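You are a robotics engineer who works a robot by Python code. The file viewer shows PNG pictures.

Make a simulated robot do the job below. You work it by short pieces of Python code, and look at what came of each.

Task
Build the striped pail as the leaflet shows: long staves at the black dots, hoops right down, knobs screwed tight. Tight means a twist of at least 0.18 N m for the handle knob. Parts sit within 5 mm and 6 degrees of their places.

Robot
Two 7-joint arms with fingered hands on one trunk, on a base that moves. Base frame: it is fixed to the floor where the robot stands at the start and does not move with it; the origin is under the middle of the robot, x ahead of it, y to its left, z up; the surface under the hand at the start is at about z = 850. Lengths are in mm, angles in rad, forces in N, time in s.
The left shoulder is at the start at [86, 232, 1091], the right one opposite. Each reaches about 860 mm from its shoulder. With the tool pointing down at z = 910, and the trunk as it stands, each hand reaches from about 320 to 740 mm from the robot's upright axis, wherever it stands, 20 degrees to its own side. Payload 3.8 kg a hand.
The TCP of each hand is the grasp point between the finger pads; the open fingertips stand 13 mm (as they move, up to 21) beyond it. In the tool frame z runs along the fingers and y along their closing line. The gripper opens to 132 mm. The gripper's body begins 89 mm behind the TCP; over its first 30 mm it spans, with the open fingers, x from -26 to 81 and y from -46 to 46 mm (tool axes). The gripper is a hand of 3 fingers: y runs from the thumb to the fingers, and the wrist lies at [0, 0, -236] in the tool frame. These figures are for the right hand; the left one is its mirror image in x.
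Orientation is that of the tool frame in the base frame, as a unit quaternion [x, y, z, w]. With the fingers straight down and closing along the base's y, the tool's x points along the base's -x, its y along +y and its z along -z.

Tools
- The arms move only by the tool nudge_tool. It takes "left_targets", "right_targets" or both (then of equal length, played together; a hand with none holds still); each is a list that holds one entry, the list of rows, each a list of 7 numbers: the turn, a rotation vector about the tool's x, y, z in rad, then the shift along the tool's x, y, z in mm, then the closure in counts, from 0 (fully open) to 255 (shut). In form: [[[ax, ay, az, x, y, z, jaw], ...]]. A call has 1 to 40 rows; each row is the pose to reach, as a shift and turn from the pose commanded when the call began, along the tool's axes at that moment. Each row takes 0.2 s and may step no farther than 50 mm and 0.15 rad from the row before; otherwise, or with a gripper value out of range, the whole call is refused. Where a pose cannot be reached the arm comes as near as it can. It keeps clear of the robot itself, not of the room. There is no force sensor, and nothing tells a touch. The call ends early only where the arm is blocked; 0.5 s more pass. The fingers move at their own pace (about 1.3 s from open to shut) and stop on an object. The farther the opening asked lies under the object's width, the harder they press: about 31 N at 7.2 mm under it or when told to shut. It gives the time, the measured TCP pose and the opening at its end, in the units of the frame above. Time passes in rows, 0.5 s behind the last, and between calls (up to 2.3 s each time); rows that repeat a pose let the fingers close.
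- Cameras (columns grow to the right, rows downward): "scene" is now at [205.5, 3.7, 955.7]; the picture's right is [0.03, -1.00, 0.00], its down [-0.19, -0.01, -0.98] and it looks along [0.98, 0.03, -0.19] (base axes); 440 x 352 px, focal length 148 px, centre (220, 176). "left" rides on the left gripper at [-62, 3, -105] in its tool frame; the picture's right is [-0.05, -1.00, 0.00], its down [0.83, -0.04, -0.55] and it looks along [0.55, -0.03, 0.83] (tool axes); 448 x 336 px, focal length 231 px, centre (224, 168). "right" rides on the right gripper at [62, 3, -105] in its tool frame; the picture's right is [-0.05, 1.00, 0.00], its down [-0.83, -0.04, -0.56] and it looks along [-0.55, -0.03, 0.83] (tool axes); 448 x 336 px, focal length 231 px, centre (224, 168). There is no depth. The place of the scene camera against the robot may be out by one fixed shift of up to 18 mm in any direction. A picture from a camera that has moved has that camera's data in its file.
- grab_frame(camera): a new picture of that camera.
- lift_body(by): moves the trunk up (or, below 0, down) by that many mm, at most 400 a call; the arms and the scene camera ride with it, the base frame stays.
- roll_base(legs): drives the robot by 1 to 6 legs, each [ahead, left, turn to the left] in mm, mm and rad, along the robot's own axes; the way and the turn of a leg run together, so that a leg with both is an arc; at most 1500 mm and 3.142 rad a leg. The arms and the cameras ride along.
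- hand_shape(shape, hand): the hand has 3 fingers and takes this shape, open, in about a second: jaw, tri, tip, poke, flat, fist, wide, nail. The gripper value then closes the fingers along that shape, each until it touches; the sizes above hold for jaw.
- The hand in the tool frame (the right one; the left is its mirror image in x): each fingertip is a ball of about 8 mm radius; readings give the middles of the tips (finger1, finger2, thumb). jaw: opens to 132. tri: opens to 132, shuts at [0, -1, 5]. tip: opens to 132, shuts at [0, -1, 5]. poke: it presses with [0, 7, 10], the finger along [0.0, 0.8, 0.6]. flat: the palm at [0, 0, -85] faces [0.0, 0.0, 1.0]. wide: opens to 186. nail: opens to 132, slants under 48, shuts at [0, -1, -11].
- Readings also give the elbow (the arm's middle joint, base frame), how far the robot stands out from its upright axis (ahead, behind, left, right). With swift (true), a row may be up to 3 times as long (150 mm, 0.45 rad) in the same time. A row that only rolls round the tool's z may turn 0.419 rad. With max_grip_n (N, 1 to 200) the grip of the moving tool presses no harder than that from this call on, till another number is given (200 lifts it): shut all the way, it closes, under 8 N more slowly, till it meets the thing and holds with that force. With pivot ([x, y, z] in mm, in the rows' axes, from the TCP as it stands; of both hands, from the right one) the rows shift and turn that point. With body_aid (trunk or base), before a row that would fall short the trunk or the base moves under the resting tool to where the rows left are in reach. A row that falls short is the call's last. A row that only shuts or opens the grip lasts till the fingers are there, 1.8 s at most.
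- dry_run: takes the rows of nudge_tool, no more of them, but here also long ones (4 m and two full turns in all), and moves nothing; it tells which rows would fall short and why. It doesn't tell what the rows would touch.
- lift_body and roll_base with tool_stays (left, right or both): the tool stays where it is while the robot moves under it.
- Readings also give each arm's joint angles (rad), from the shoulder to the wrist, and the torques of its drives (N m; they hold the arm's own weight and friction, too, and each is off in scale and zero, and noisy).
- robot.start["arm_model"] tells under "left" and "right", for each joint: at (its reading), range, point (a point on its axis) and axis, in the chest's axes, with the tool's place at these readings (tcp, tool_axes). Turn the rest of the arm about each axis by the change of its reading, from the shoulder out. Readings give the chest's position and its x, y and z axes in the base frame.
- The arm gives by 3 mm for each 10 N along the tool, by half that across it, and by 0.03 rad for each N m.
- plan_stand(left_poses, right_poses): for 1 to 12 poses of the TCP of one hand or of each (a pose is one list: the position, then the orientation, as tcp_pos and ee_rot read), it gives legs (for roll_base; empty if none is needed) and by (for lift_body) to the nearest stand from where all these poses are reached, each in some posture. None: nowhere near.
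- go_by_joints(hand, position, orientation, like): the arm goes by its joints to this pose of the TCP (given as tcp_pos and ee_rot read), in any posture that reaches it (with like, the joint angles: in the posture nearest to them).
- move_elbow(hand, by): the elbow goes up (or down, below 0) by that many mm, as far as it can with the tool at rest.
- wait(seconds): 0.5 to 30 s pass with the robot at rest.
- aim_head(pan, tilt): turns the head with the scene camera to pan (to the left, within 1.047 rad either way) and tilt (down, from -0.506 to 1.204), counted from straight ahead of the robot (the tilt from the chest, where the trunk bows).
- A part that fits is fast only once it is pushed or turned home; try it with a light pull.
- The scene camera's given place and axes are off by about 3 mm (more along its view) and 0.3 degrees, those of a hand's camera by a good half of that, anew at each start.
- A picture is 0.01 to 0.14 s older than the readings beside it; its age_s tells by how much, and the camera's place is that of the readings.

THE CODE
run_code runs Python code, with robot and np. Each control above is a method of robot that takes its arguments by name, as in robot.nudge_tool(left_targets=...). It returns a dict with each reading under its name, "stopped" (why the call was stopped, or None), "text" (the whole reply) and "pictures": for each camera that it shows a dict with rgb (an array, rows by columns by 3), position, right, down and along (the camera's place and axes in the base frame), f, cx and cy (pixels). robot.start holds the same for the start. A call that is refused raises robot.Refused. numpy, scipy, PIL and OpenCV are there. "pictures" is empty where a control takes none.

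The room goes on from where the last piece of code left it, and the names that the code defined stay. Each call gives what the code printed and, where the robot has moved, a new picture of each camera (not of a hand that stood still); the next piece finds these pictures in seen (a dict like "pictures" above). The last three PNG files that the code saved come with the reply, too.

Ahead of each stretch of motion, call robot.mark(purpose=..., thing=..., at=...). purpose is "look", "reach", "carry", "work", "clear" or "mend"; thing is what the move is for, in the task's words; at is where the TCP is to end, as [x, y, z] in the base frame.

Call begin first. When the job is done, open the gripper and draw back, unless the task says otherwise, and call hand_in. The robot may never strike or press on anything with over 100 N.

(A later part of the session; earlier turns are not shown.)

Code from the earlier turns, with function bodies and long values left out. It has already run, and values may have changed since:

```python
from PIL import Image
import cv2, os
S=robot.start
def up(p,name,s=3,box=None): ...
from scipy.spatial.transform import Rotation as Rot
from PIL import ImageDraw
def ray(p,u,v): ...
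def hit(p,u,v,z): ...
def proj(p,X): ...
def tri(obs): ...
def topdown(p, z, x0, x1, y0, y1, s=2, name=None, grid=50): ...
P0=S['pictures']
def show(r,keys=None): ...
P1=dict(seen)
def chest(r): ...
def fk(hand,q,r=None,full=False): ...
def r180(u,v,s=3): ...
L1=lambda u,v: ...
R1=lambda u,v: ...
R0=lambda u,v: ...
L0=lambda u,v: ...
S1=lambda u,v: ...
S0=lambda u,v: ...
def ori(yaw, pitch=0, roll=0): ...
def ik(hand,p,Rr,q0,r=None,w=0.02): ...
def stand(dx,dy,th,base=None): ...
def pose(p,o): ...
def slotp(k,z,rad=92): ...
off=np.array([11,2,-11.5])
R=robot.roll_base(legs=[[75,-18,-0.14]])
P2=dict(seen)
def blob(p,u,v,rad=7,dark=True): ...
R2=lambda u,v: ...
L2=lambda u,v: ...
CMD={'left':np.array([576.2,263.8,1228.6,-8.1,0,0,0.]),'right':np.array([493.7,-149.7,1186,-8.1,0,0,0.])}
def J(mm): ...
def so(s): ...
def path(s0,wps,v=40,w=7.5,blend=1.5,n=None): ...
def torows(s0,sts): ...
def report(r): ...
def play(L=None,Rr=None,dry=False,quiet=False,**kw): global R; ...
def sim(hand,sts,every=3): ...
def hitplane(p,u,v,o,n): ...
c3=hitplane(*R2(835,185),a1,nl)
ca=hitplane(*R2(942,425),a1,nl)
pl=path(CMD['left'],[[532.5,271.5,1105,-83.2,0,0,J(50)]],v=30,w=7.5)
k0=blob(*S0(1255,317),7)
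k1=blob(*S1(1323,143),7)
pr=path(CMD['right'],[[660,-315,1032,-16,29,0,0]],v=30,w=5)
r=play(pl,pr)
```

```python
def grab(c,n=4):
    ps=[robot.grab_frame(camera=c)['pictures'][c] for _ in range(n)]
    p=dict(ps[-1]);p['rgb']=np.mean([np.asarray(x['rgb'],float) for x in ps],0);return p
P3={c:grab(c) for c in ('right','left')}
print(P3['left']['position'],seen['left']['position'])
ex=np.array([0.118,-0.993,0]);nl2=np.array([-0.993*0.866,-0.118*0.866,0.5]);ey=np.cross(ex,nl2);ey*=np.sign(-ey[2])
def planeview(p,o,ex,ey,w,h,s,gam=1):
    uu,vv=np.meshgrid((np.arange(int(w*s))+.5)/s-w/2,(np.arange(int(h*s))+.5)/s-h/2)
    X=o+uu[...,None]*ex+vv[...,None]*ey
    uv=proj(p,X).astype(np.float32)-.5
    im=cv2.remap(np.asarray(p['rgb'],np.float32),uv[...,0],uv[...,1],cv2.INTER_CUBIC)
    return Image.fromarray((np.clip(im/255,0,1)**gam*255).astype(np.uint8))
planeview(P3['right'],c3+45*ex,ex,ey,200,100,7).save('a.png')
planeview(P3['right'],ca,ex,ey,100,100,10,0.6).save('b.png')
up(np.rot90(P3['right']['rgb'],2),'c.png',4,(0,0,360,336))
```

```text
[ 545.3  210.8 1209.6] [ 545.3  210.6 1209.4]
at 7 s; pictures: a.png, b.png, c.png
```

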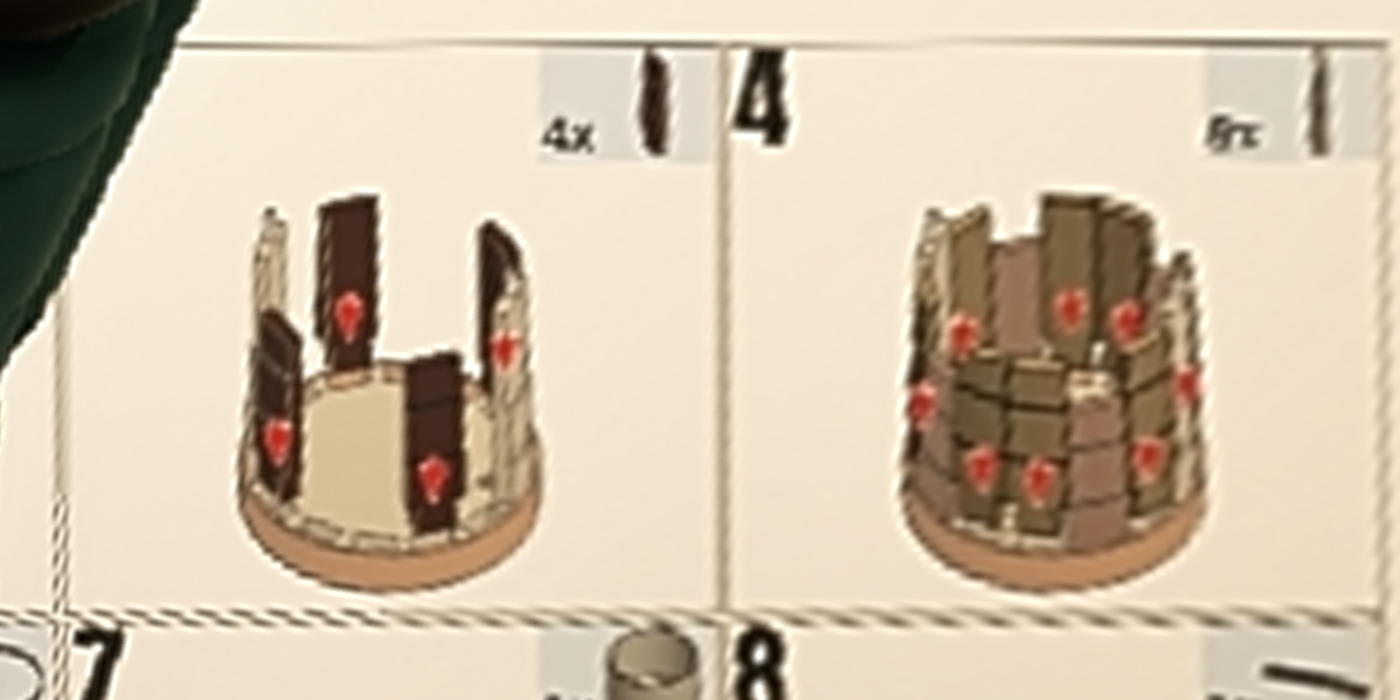

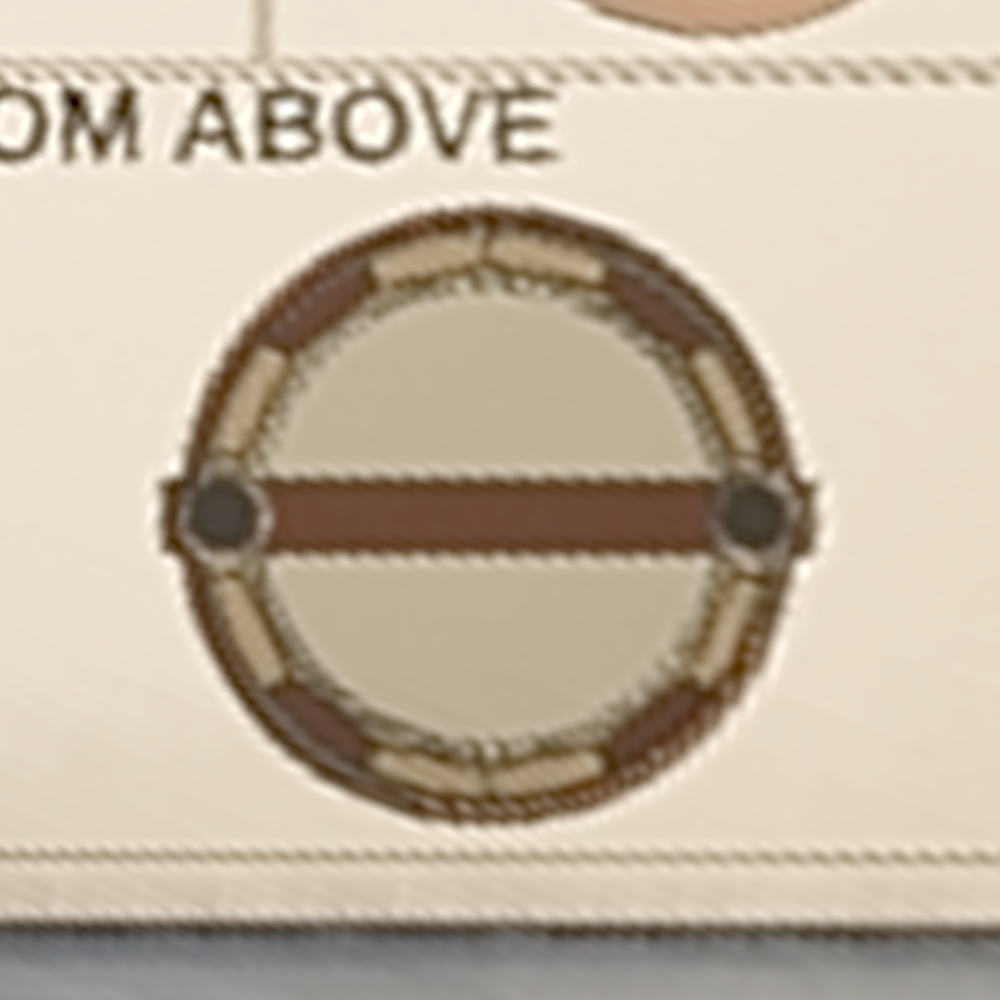

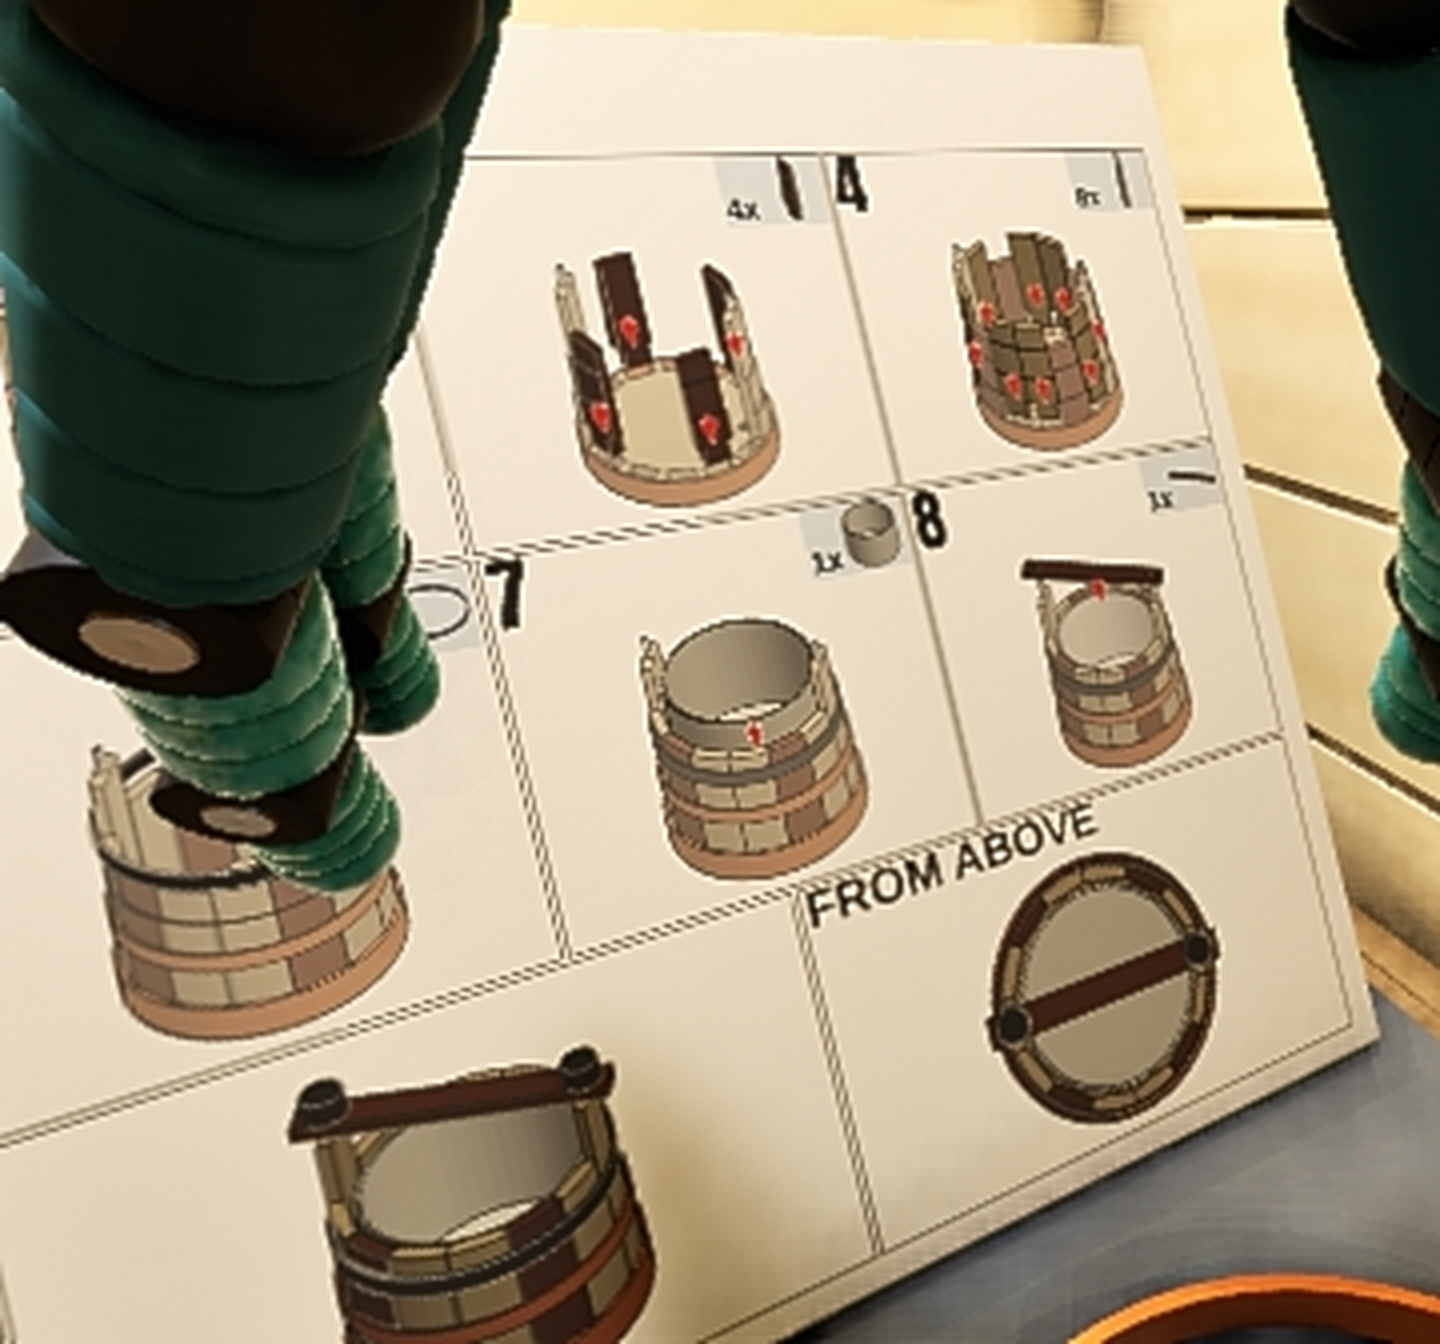

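```python
up(P3['left'],'a.png',6,(190,0,420,220))
up(P3['left'],'b.png',3)
```

```text
at 7 s; pictures: a.png, b.png
```

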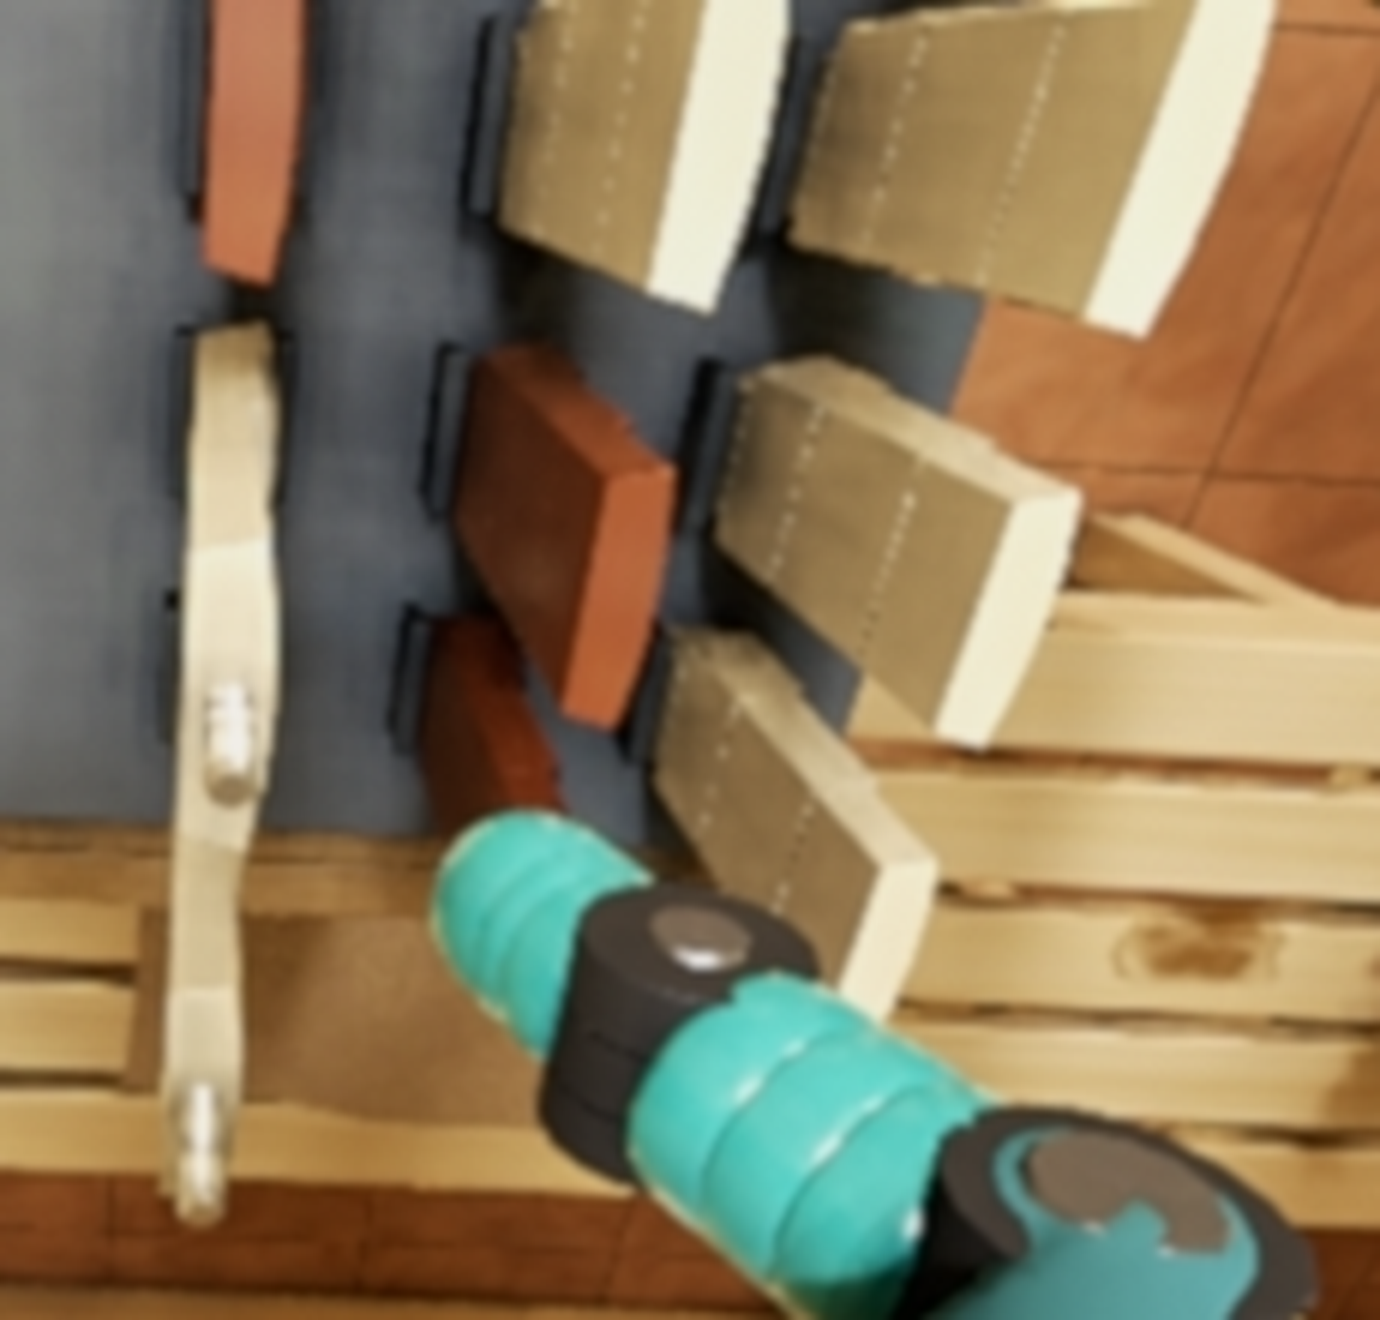

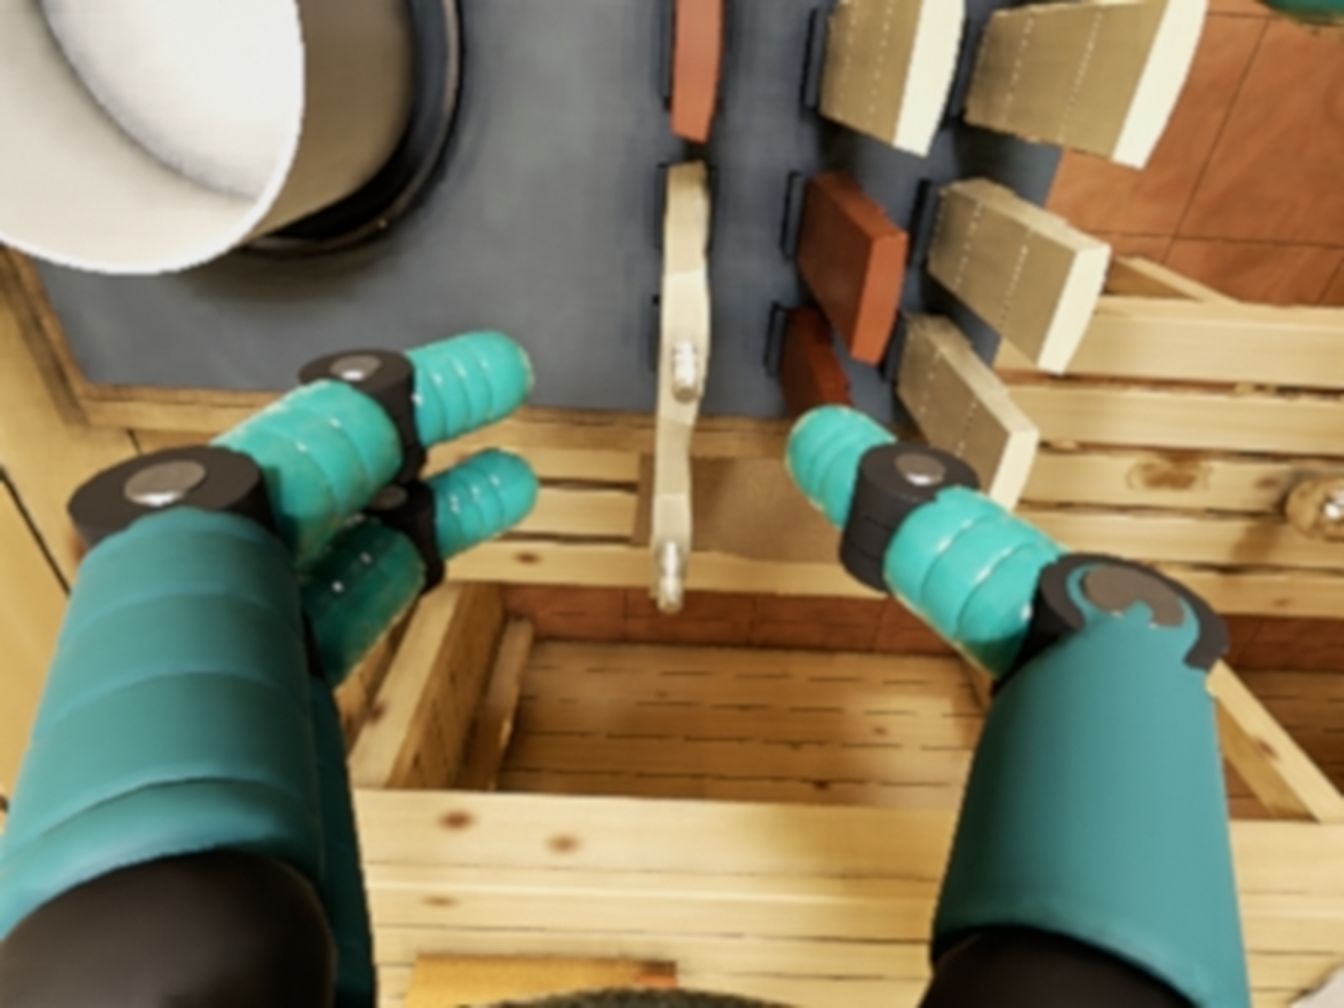

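```python
topdown(P0['right'],890,425,655,-182,48,5.5,'a.png',grid=0)
topdown(P3['left'],1000,390,570,180,360,7,'b.png',grid=20)
topdown(P3['left'],1050,490,570,230,370,9,'c.png',grid=10)
```

```text
at 7 s; pictures: a.png, b.png, c.png
```

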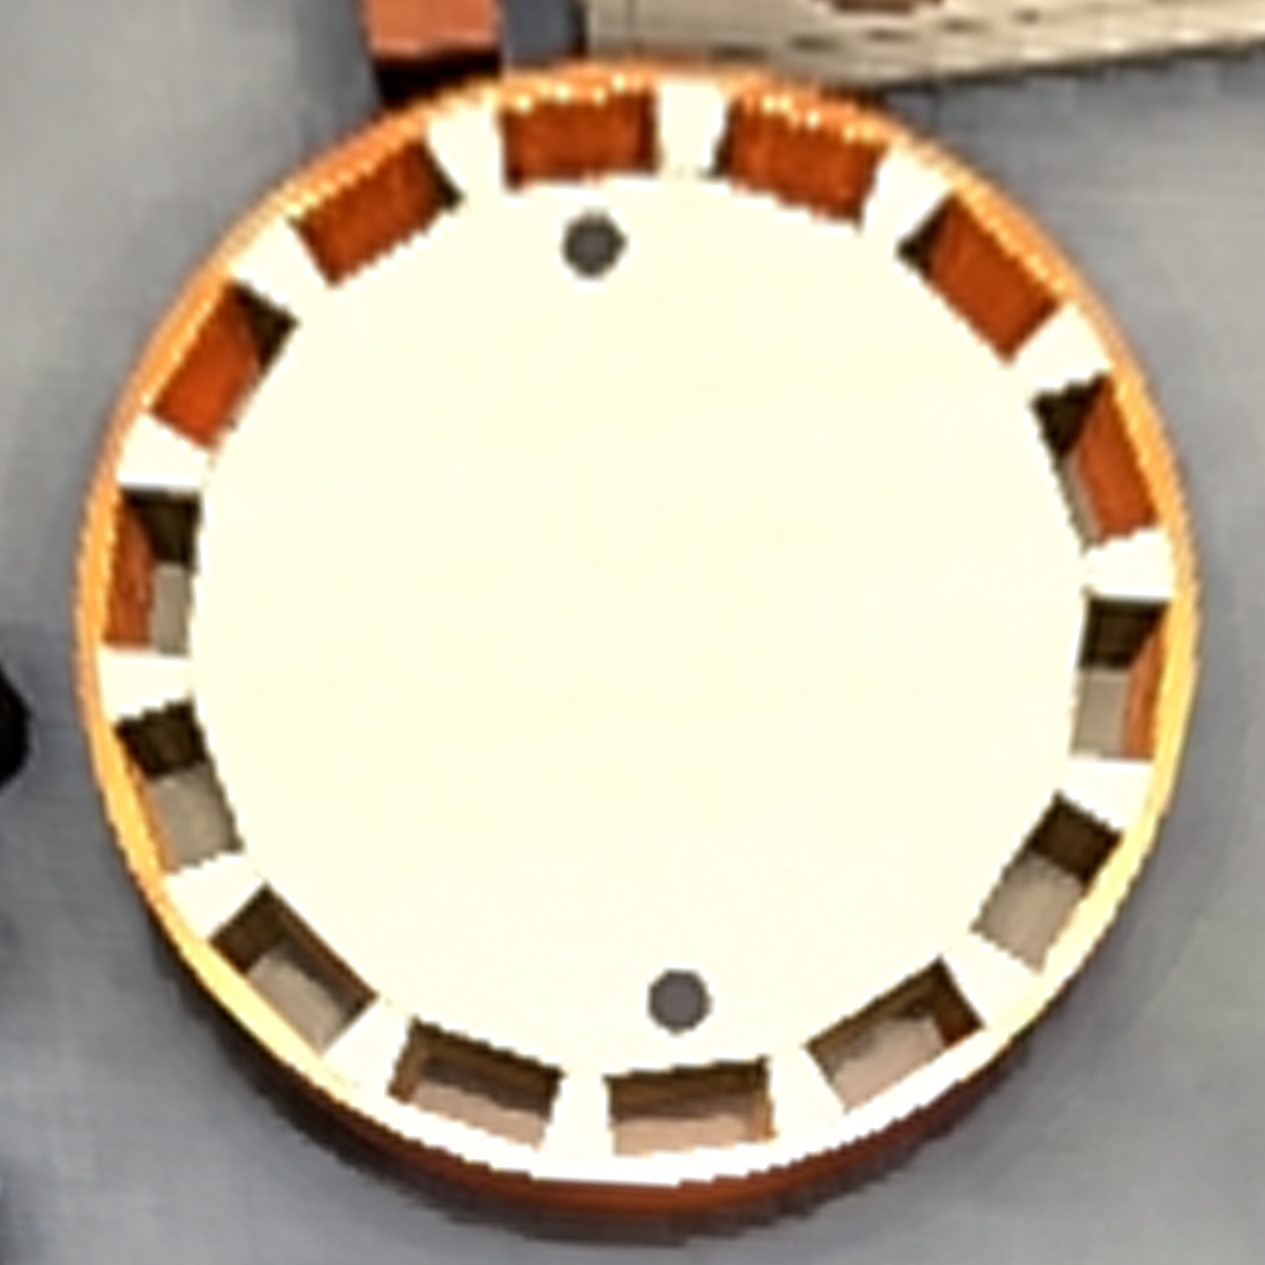

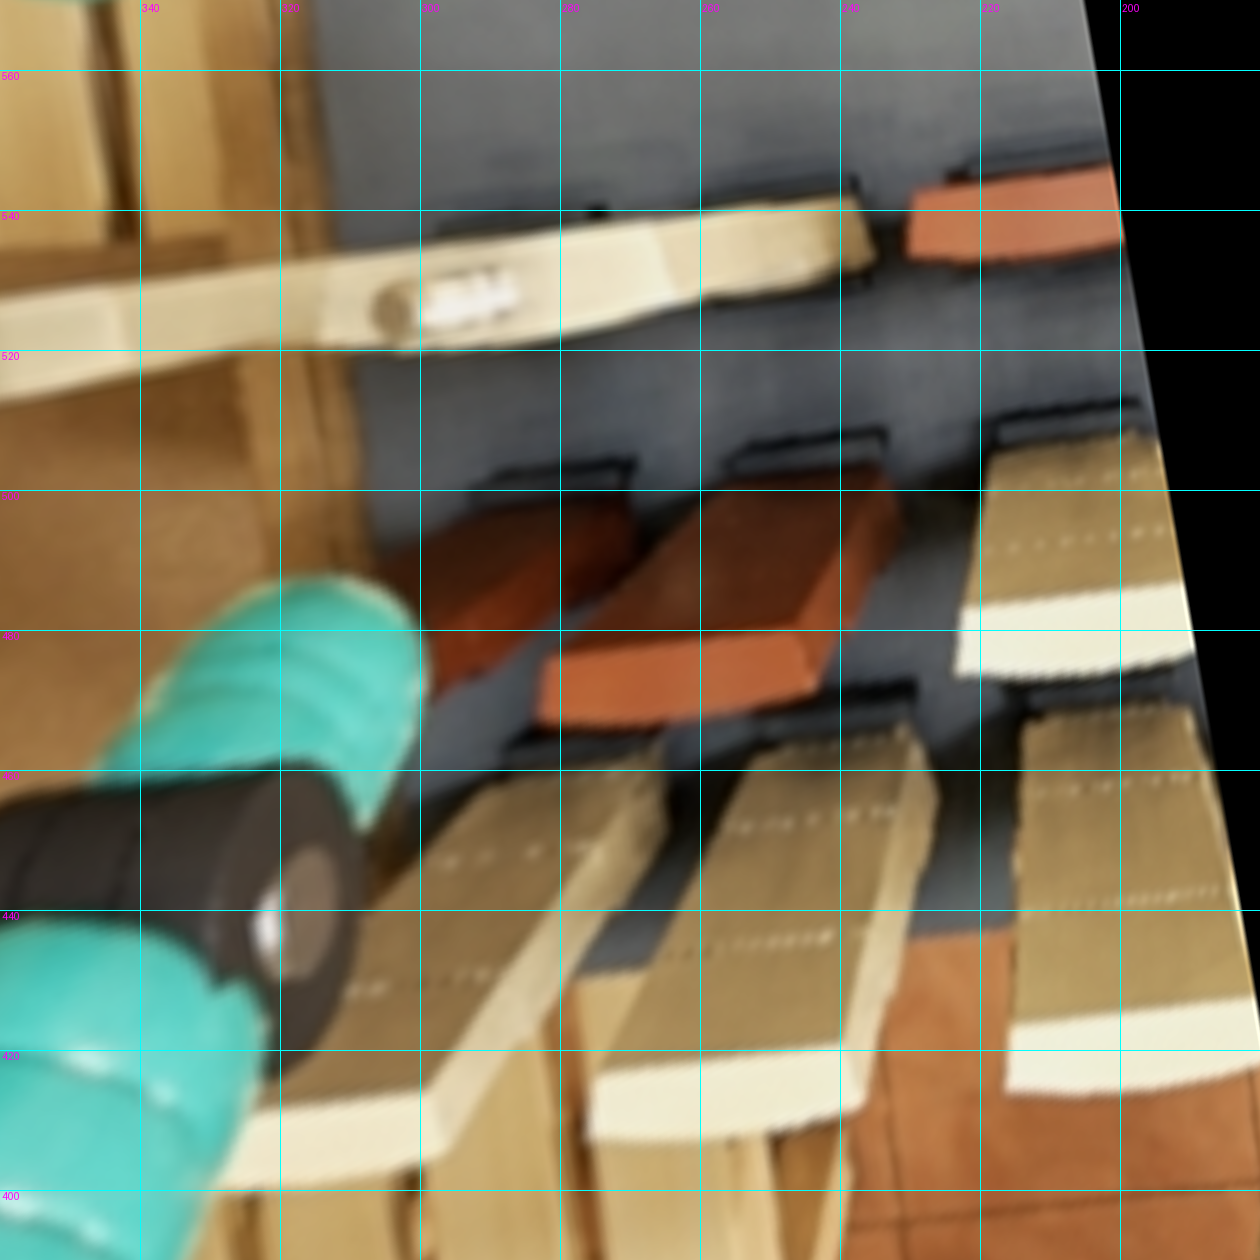

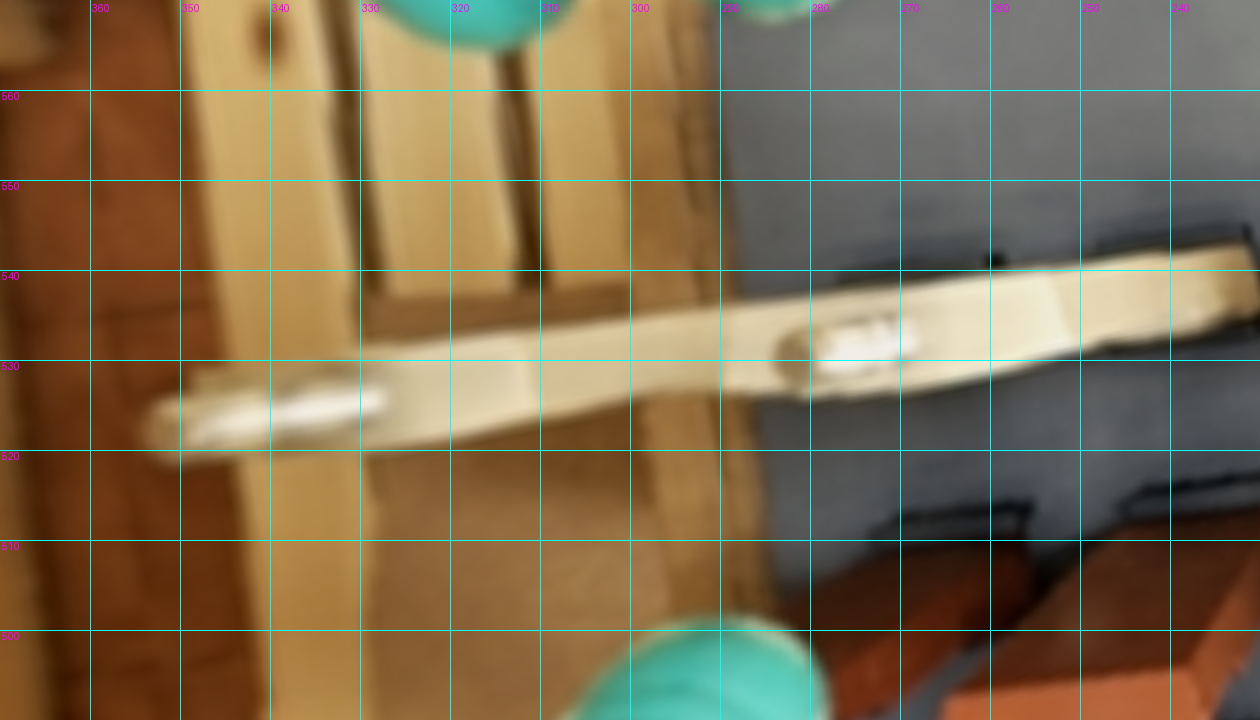

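```python
def camtool(hand,r,p):
    Rm=Rot.from_quat(r[hand+'_ee_rot']).as_matrix()
    return Rm.T@(np.array(p['position'])-r[hand+'_tcp_pos']),Rm.T@np.array([p['right'],p['down'],p['along']]).T
np.set_printoptions(precision=4)
for h in ('left','right'):
    a=[camtool(h,S,P0[h]),camtool(h,R,P3[h])]
    for x in a: print(h,x[0],x[1].T.ravel())
np.set_printoptions(precision=2)
def mk(p,pos,Rm):
    q=dict(p);q['position']=np.array(pos);q['right'],q['down'],q['along']=Rm.T;return q
def orth(M):
    u,s,vt=np.linalg.svd(M);return u@vt
CT={}
for h in ('left','right'):
    a=[camtool(h,S,P0[h]),camtool(h,R,P3[h])]
    CT[h]=((a[0][0]+a[1][0])/2,orth(a[0][1]+a[1][1]))
def intool(h,p): return mk(p,*CT[h])
def draw(p,lines,name,s=4,box=None,pts=None,gam=1):
    a=np.clip(np.asarray(p['rgb'],float)/255,0,1)**gam*255
    a=a.astype(np.uint8);box=box or (0,0,a.shape[1],a.shape[0]);box=[int(x) for x in box]
    I=Image.fromarray(a).crop(box);I=I.resize((int(I.width*s),int(I.height*s)),Image.BICUBIC);D=ImageDraw.Draw(I)
    for L in lines:
        col=(255,0,255)
        if isinstance(L,tuple): L,col=L
        L=np.asarray(L,float)
        if ((L-p['position'])@p['along']).min()<5: continue
        uv=(proj(p,L)-box[:2])*s;D.line([tuple(x) for x in uv],fill=col,width=1)
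    if pts is not None:
        for x in pts:
            u,v=(np.array(x)-box[:2])*s;D.ellipse([u-1.5,v-1.5,u+1.5,v+1.5],fill=(0,255,0))
    if name:I.save(name)
    return I
def ball(p,c,r=8):
    c=np.array(c,float);d=c-p['position'];D=np.linalg.norm(d);d/=D
    e1=np.cross(d,[1,0.1,0]);e1/=np.linalg.norm(e1);e2=np.cross(d,e1);t=np.linspace(0,2*np.pi,40)[:,None]
    return c+r/np.sqrt(1-r*r/D/D)*(np.cos(t)*e1+np.sin(t)*e2)
pt=intool('left',P3['left'])
draw(pt,[ball(pt,c) for c in R['left_fingertips']],'a.png',7,(130,90,320,200))
pt=intool('left',P2['left'])
draw(pt,[ball(pt,c) for c in S['left_fingertips']],'b.png',3.6,(30,90,410,200))
pt=intool('right',P2['right'])
draw(pt,[ball(pt,c) for c in S['right_fingertips']],'c.png',3.6,(30,90,410,200))
```

```text
left [ -63.3097    3.1    -104.7736] [-0.0534 -0.9986 -0.0013  0.8295 -0.0436 -0.5569  0.556  -0.0308  0.8307]
left [ -61.1577    3.7136 -104.313 ] [-0.0548 -0.9986 -0.0017  0.8318 -0.0447 -0.5533  0.5524 -0.0318  0.833 ]
right [  60.9968    2.6778 -104.4222] [-0.0525  0.9987  0.0006 -0.8311 -0.0432 -0.5544 -0.5536 -0.0296  0.8323]
right [  62.1263    5.0209 -105.3464] [-0.053   0.9986 -0.001  -0.8299 -0.0445 -0.5562 -0.5554 -0.0286  0.831 ]
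at 7 s; pictures: a.png, b.png, c.png
```

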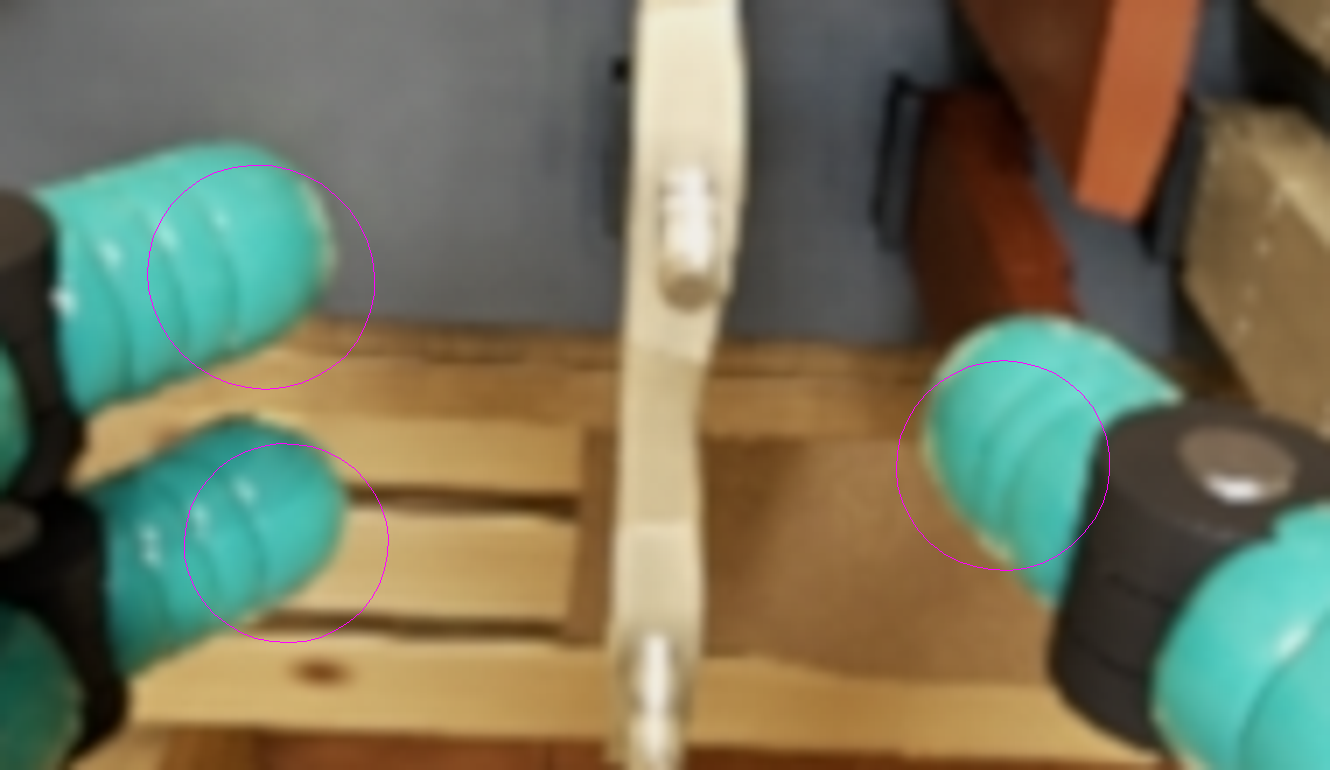

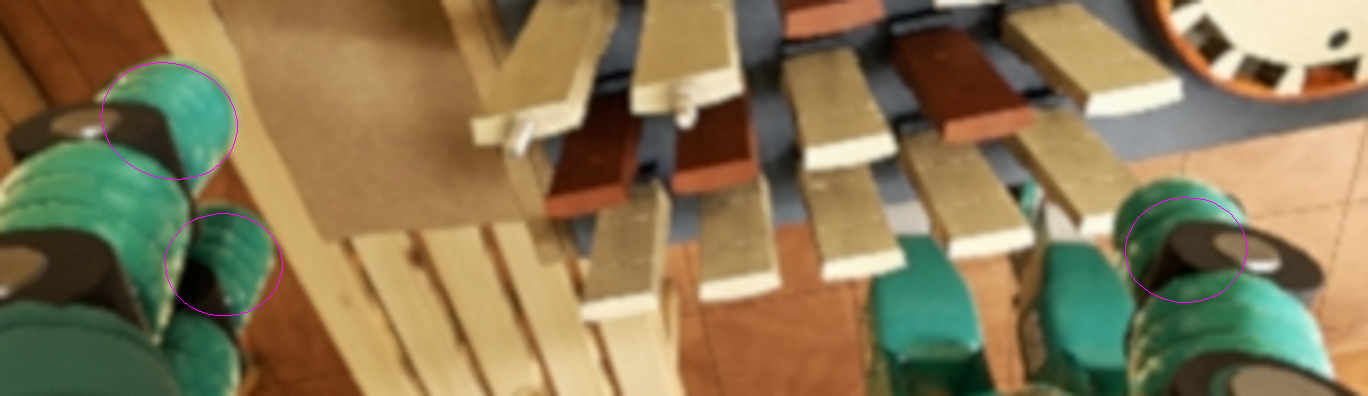

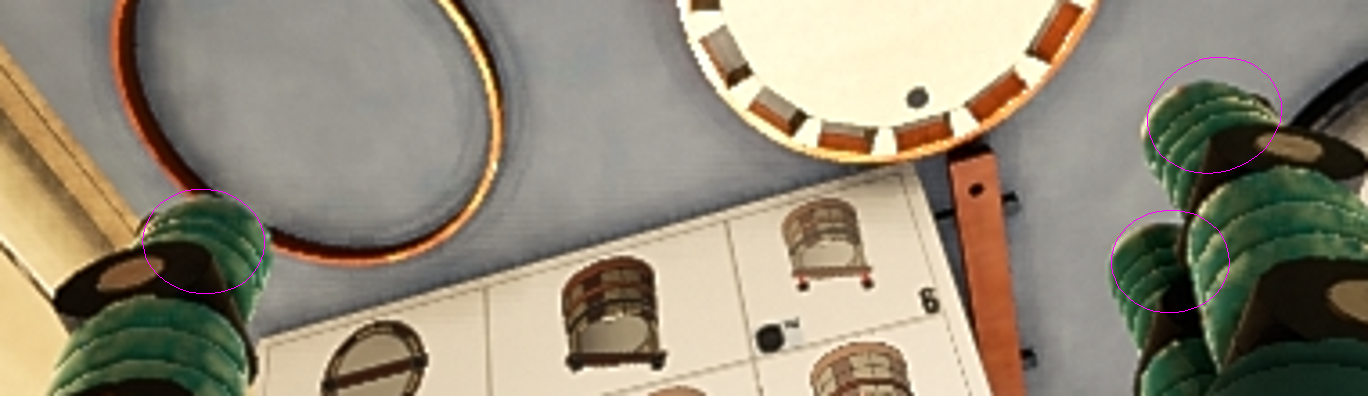

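```python
CT['left']=(np.array([-62,3.3,-104.6]),CT['left'][1]);CT['right']=(np.array([62,3.3,-104.8]),CT['right'][1])
CMD['left'][:3]+=[2,-0.2,0]
robot.mark(purpose="reach",thing="long stave",at=[532.3,271.8,1038])
pl=path(CMD['left'],[[532.3,271.8,1070,-83.2,0,0,175],[532.3,271.8,1038,-83.2,0,0,185]],v=15)
pr=path(CMD['right'],[[560,-315,1020,30,12,0,0],[500,-320,990,72,0,0,0]],v=30,w=7)
sim('right',pr)
play(pl,pr,dry=True);
```

```text
0 [ 655.28 -315.   1031.43  -13.83   28.2     0.      0.  ] [ 1.6   1.   -1.27  1.56  1.26 -1.32 -0.52] 0.0 0.0 [ 310.16 -471.14 1233.8 ]
3 [ 614.58 -315.   1026.55    4.89   21.28    0.      0.  ] [ 1.56  1.1  -1.22  1.63  1.46 -1.3  -0.91] 0.0 0.0 [ 286.06 -496.24 1234.02]
6 [ 572.48 -315.   1021.5    24.26   14.12    0.      0.  ] [ 1.54  1.15 -1.2   1.65  1.62 -1.38 -1.29] 0.0 0.0 [ 273.39 -507.42 1234.45]
9 [ 540.05 -316.66 1010.03   43.96    8.01    0.      0.  ] [ 1.52  1.16 -1.2   1.67  1.69 -1.46 -1.63] 0.0 0.0 [ 270.76 -509.97 1232.06]
12 [ 511.69 -319.03  995.85   63.81    2.34    0.      0.  ] [ 1.52  1.16 -1.22  1.73  1.69 -1.53 -1.93] 0.0 0.0 [ 270.57 -510.45 1229.75]
14 [ 500. -320.  990.   72.    0.    0.    0.] [ 1.51  1.17 -1.23  1.77  1.67 -1.55 -2.04] 0.0 0.0 [ 269.83 -511.12 1229.29]
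15 rows every row is in reach
left fingertips at the last pose, as now bent (base frame): [[565.0, 263.0, 1033.0], [562.0, 287.0, 1033.0], [500.0, 267.0, 1033.0]]
right fingertips at the last pose, as now bent (base frame): [[427.0, -309.0, 985.0], [434.0, -286.0, 985.0], [572.0, -343.0, 986.0]]
at 7 s; pictures: scene, left
```

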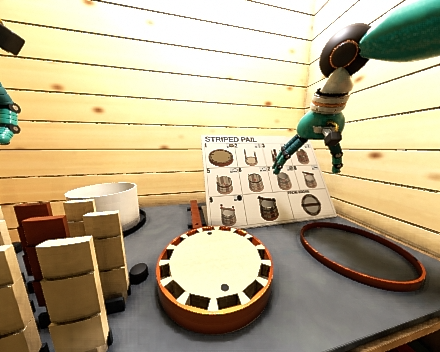

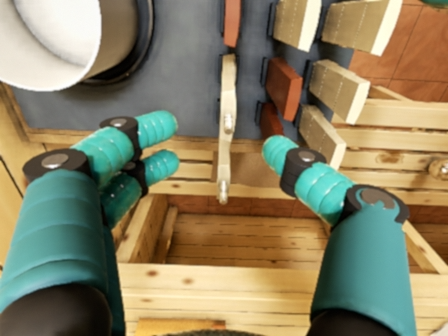

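```python
pr=path(CMD['right'],[[610,-310,1015,35,14,0,0],[578,-305,990,97,0,0,0]],v=30,w=7.5)
sim('right',pr,4)
def wallgap(e): return e[1]-(-537+(e[0]-680)*0.119)-67
q=np.array(R['right_joint angles']);g=[]
for s in pr:
    q,_,_=ik('right',s[:3],so(s),q,R,0.01);g.append(wallgap(fk('right',q,R,True)[2][3]))
print(np.round(g))
if min(g)>22:
    pl=path(CMD['left'],[[532.3,271.8,1070,-83.2,0,0,175],[532.3,271.8,1038,-83.2,0,0,190]],v=12,n=len(pr)-4)
    cl=[[532.3,271.8,1038,-83.2,0,0,j] for j in (215,235,255,255)]
    r=play(np.vstack([pl,cl]),pr);print(r['left_fingertips'],wallgap(r['right_elbow']))
```

```text
0 [ 657.83 -314.78 1031.26  -13.78   28.35    0.      0.  ] [ 1.6   1.   -1.27  1.55  1.26 -1.32 -0.53] 0.0 0.0 [ 311.34 -469.84 1233.36]
4 [ 631.86 -312.19 1022.43   12.71   20.56    0.      0.  ] [ 1.55  1.06 -1.21  1.51  1.51 -1.29 -1.12] 0.0 0.0 [ 296.47 -486.99 1227.65]
8 [ 607.39 -309.59 1012.95   40.07   12.86    0.      0.  ] [ 1.54  1.03 -1.19  1.42  1.67 -1.41 -1.69] 0.0 0.0 [ 302.46 -481.35 1222.64]
12 [ 593.06 -307.35 1001.77   67.81    6.59    0.      0.  ] [ 1.56  0.97 -1.21  1.34  1.7  -1.53 -2.19] 0.0 0.0 [ 315.84 -466.42 1219.4 ]
16 [ 579.16 -305.18  990.91   94.74    0.51    0.      0.  ] [ 1.57  0.94 -1.24  1.38  1.65 -1.59 -2.59] 0.0 0.0 [ 321.67 -459.12 1219.3 ]
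17 [ 578. -305.  990.   97.    0.    0.    0.] [ 1.57  0.94 -1.25  1.39  1.64 -1.59 -2.62] 0.0 0.0 [ 321.66 -459.13 1219.35]
[44. 38. 33. 30. 29. 28. 29. 31. 34. 37. 40. 44. 47. 50. 52. 53. 54. 54.]
left cmd [ 532.3  271.8 1038.   -83.2    0.     0.   255. ] err [ 0.7 -0.9  0. ] rot(deg) [-0.23 -0.26  0.09] open 7.0 elbow [304.2, 467.0, 1276.7]
    q [1.588, 1.569, -1.314, 1.894, -1.319, 1.532, -2.206] tau [15.09, 3.31, 6.89, -3.29, -0.06, -0.13, 0.04]
right cmd [ 578. -305.  990.   97.    0.    0.    0.] err [ 1.7 -0.4 -1.8] rot(deg) [0.08 0.09 0.29] open 131.9 elbow [326.4, -457.5, 1219.7]
    q [1.58, 0.942, -1.258, 1.386, 1.648, -1.583, -2.632] tau [13.38, 4.09, 7.79, 0.23, 0.25, -0.13, -0.07]
t 10.6 stopped None
[[-11.6, 11.3, 5.6], [12.0, 12.2, 4.7], [-0.3, -12.6, 3.9]] 54.57839999999999
at 11 s; pictures: scene, right, left
```

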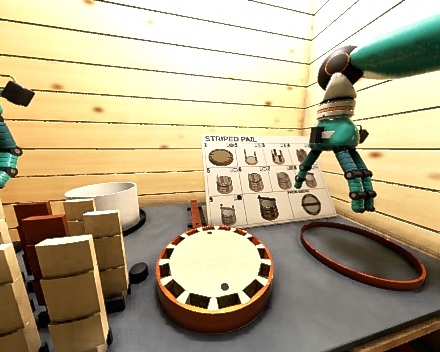

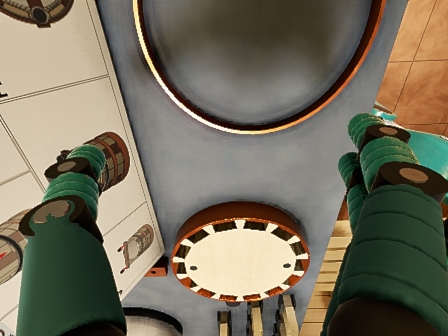

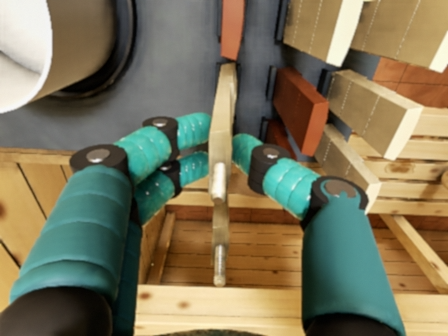

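```python
from scipy.ndimage import map_coordinates, gaussian_filter
P4={c:grab(c,3) for c in ('scene','right','left')}
def gray(p,ch=None):
    a=np.asarray(p['rgb'],float)
    return a.mean(2) if ch is None else a@np.array(ch)
def edge_search(G,uv,nrm,rng=3,sign=0,step=.25):
    # find strongest gradient along normal; sign=+1: brighter along +normal
    t=np.arange(-rng-1,rng+1+1e-9,step)
    tan=np.stack([-nrm[:,1],nrm[:,0]],1)
    prof=0
    for o in(-.7,0,.7):
        X=uv[:,None]+t[None,:,None]*nrm[:,None]+o*tan[:,None]
        prof=prof+map_coordinates(G,[X[...,1]-.5,X[...,0]-.5],order=1,mode='nearest')/3
    k=int(round(.75/step));g=(prof[:,2*k:]-prof[:,:-2*k]);tt=t[k:-k]
    g=np.abs(g) if sign==0 else g*sign
    i=np.argmax(g,1);best=g[np.arange(len(i)),i]
    off=np.zeros(len(i))
    for j in range(len(i)):
        w=np.clip(g[j]-.6*best[j],0,None)*(np.abs(tt-tt[i[j]])<=1.2)
        off[j]=(w*tt).sum()/w.sum() if w.sum()>0 else tt[i[j]]
    ok=(i>0)&(i<len(tt)-1)
    return uv+off[:,None]*nrm,best*ok
BP=dict(cx=539.7,cy=-67.1,z=890.,a=186.7,ri=80.7,ro=96.,w=14.5,rd=68.7,R=101.5)
def bframe(B,k):
    a=np.radians(B['a']+k*360/14);n=np.array([np.cos(a),np.sin(a),0]);t=np.array([-np.sin(a),np.cos(a),0])
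    return np.array([B['cx'],B['cy'],B['z']]),n,t
def base_pts(B):
    # points, direction toward the bright top face, slot index
    X=[];N=[];K=[]
    for k in range(14):
        c,n,t=bframe(B,k)
        for s in np.linspace(-.7,.7,5): X.append(c+B['ri']*n+s*B['w']*t);N.append(-n);K.append(k)
        for sg in(-1,1):
            for s in(4,7.5,11): X.append(c+(B['ri']+s)*n+sg*B['w']*t);N.append(sg*t);K.append(k)
    for k in(0,7):
        c,n,t=bframe(B,k)
        for a in np.linspace(0,2*np.pi,8,endpoint=False):
            d=np.cos(a)*n+np.sin(a)*t;X.append(c+B['rd']*n+5.3*d);N.append(d);K.append(14+k//7)
    return np.array(X),np.array(N),np.array(K)
def base_lines(B):
    Ls=[]
    for k in range(14):
        c,n,t=bframe(B,k);Ls.append([c+r*n+s*B['w']*t for r,s in((B['ri'],-1),(B['ri'],1),(B['ro']-1,1),(B['ro']-1,-1),(B['ri'],-1))])
    a=np.linspace(0,2*np.pi,80)[:,None];Ls.append(c+B['R']*(np.cos(a)*n+np.sin(a)*t))
    for k in(0,7):
        c,n,t=bframe(B,k);Ls.append(c+B['rd']*n+5.3*(np.cos(a)*n+np.sin(a)*t))
    return Ls
def normals(p,X,N):
    T=np.cross(N,[0,0,1.]);uv=proj(p,X);tt=proj(p,X+T*.5)-uv;tt/=np.linalg.norm(tt,axis=1)[:,None]
    nn=np.stack([-tt[:,1],tt[:,0]],1);nn*=np.sign(((proj(p,X+N*.5)-uv)*nn).sum(1))[:,None]
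    return uv,nn
def adj(p,d,about=None):
    Rm=np.array([p['right'],p['down'],p['along']]).T
    return mk(p,np.array(p['position'])+d[:3],Rot.from_rotvec(np.radians(d[3:])).as_matrix()@Rm)
def shift(p,o): return adj(p,np.r_[o,0,0,0])
def handmask(p,grow=3):
    a=np.asarray(p['rgb'],float);m=(a[...,1]>a[...,0]*1.25+6)&(a[...,1]>a[...,2]*.85)
    return cv2.dilate(m.astype(np.uint8),np.ones((2*grow+1,2*grow+1),np.uint8))>0
def measure(p,X,N,rng,thr=35,ch=(0,.5,.5)):
    uv,nn=normals(p,X,N);G=gray(p,ch);H,W=G.shape
    e,g=edge_search(G,uv,nn,rng,+1)
    ok=(g>thr)&(uv[:,0]>3)&(uv[:,0]<W-3)&(uv[:,1]>3)&(uv[:,1]<H-3)
    m=handmask(p);ok&=~m[np.clip(uv[:,1].astype(int),0,H-1),np.clip(uv[:,0].astype(int),0,W-1)]
    return e,nn,ok
V=[P0['right'],P1['right'],P2['right'],P4['right'],P2['left'],shift(P1['scene'],off),shift(P2['scene'],off)]
ims=[]
for p in V:
    uv=proj(p,[BP['cx'],BP['cy'],890]);ims.append(draw(p,base_lines(BP),None,2.2,(uv[0]-80,uv[1]-75,uv[0]+80,uv[1]+75)))
def sheet(ims,name,cols=4):
    w=max(i.width for i in ims);h=max(i.height for i in ims);rows=-(-len(ims)//cols)
    I=Image.new('RGB',(w*min(cols,len(ims)),h*rows))
    for i,m in enumerate(ims): I.paste(m,(w*(i%cols),h*(i//cols)))
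    I.save(name)
sheet(ims,'a.png')
up(P4['left'],'b.png',7,(160,40,290,220))
up(np.rot90(P4['right']['rgb'],2),'c.png',3)
```

```text
at 11 s; pictures: a.png, b.png, c.png
```

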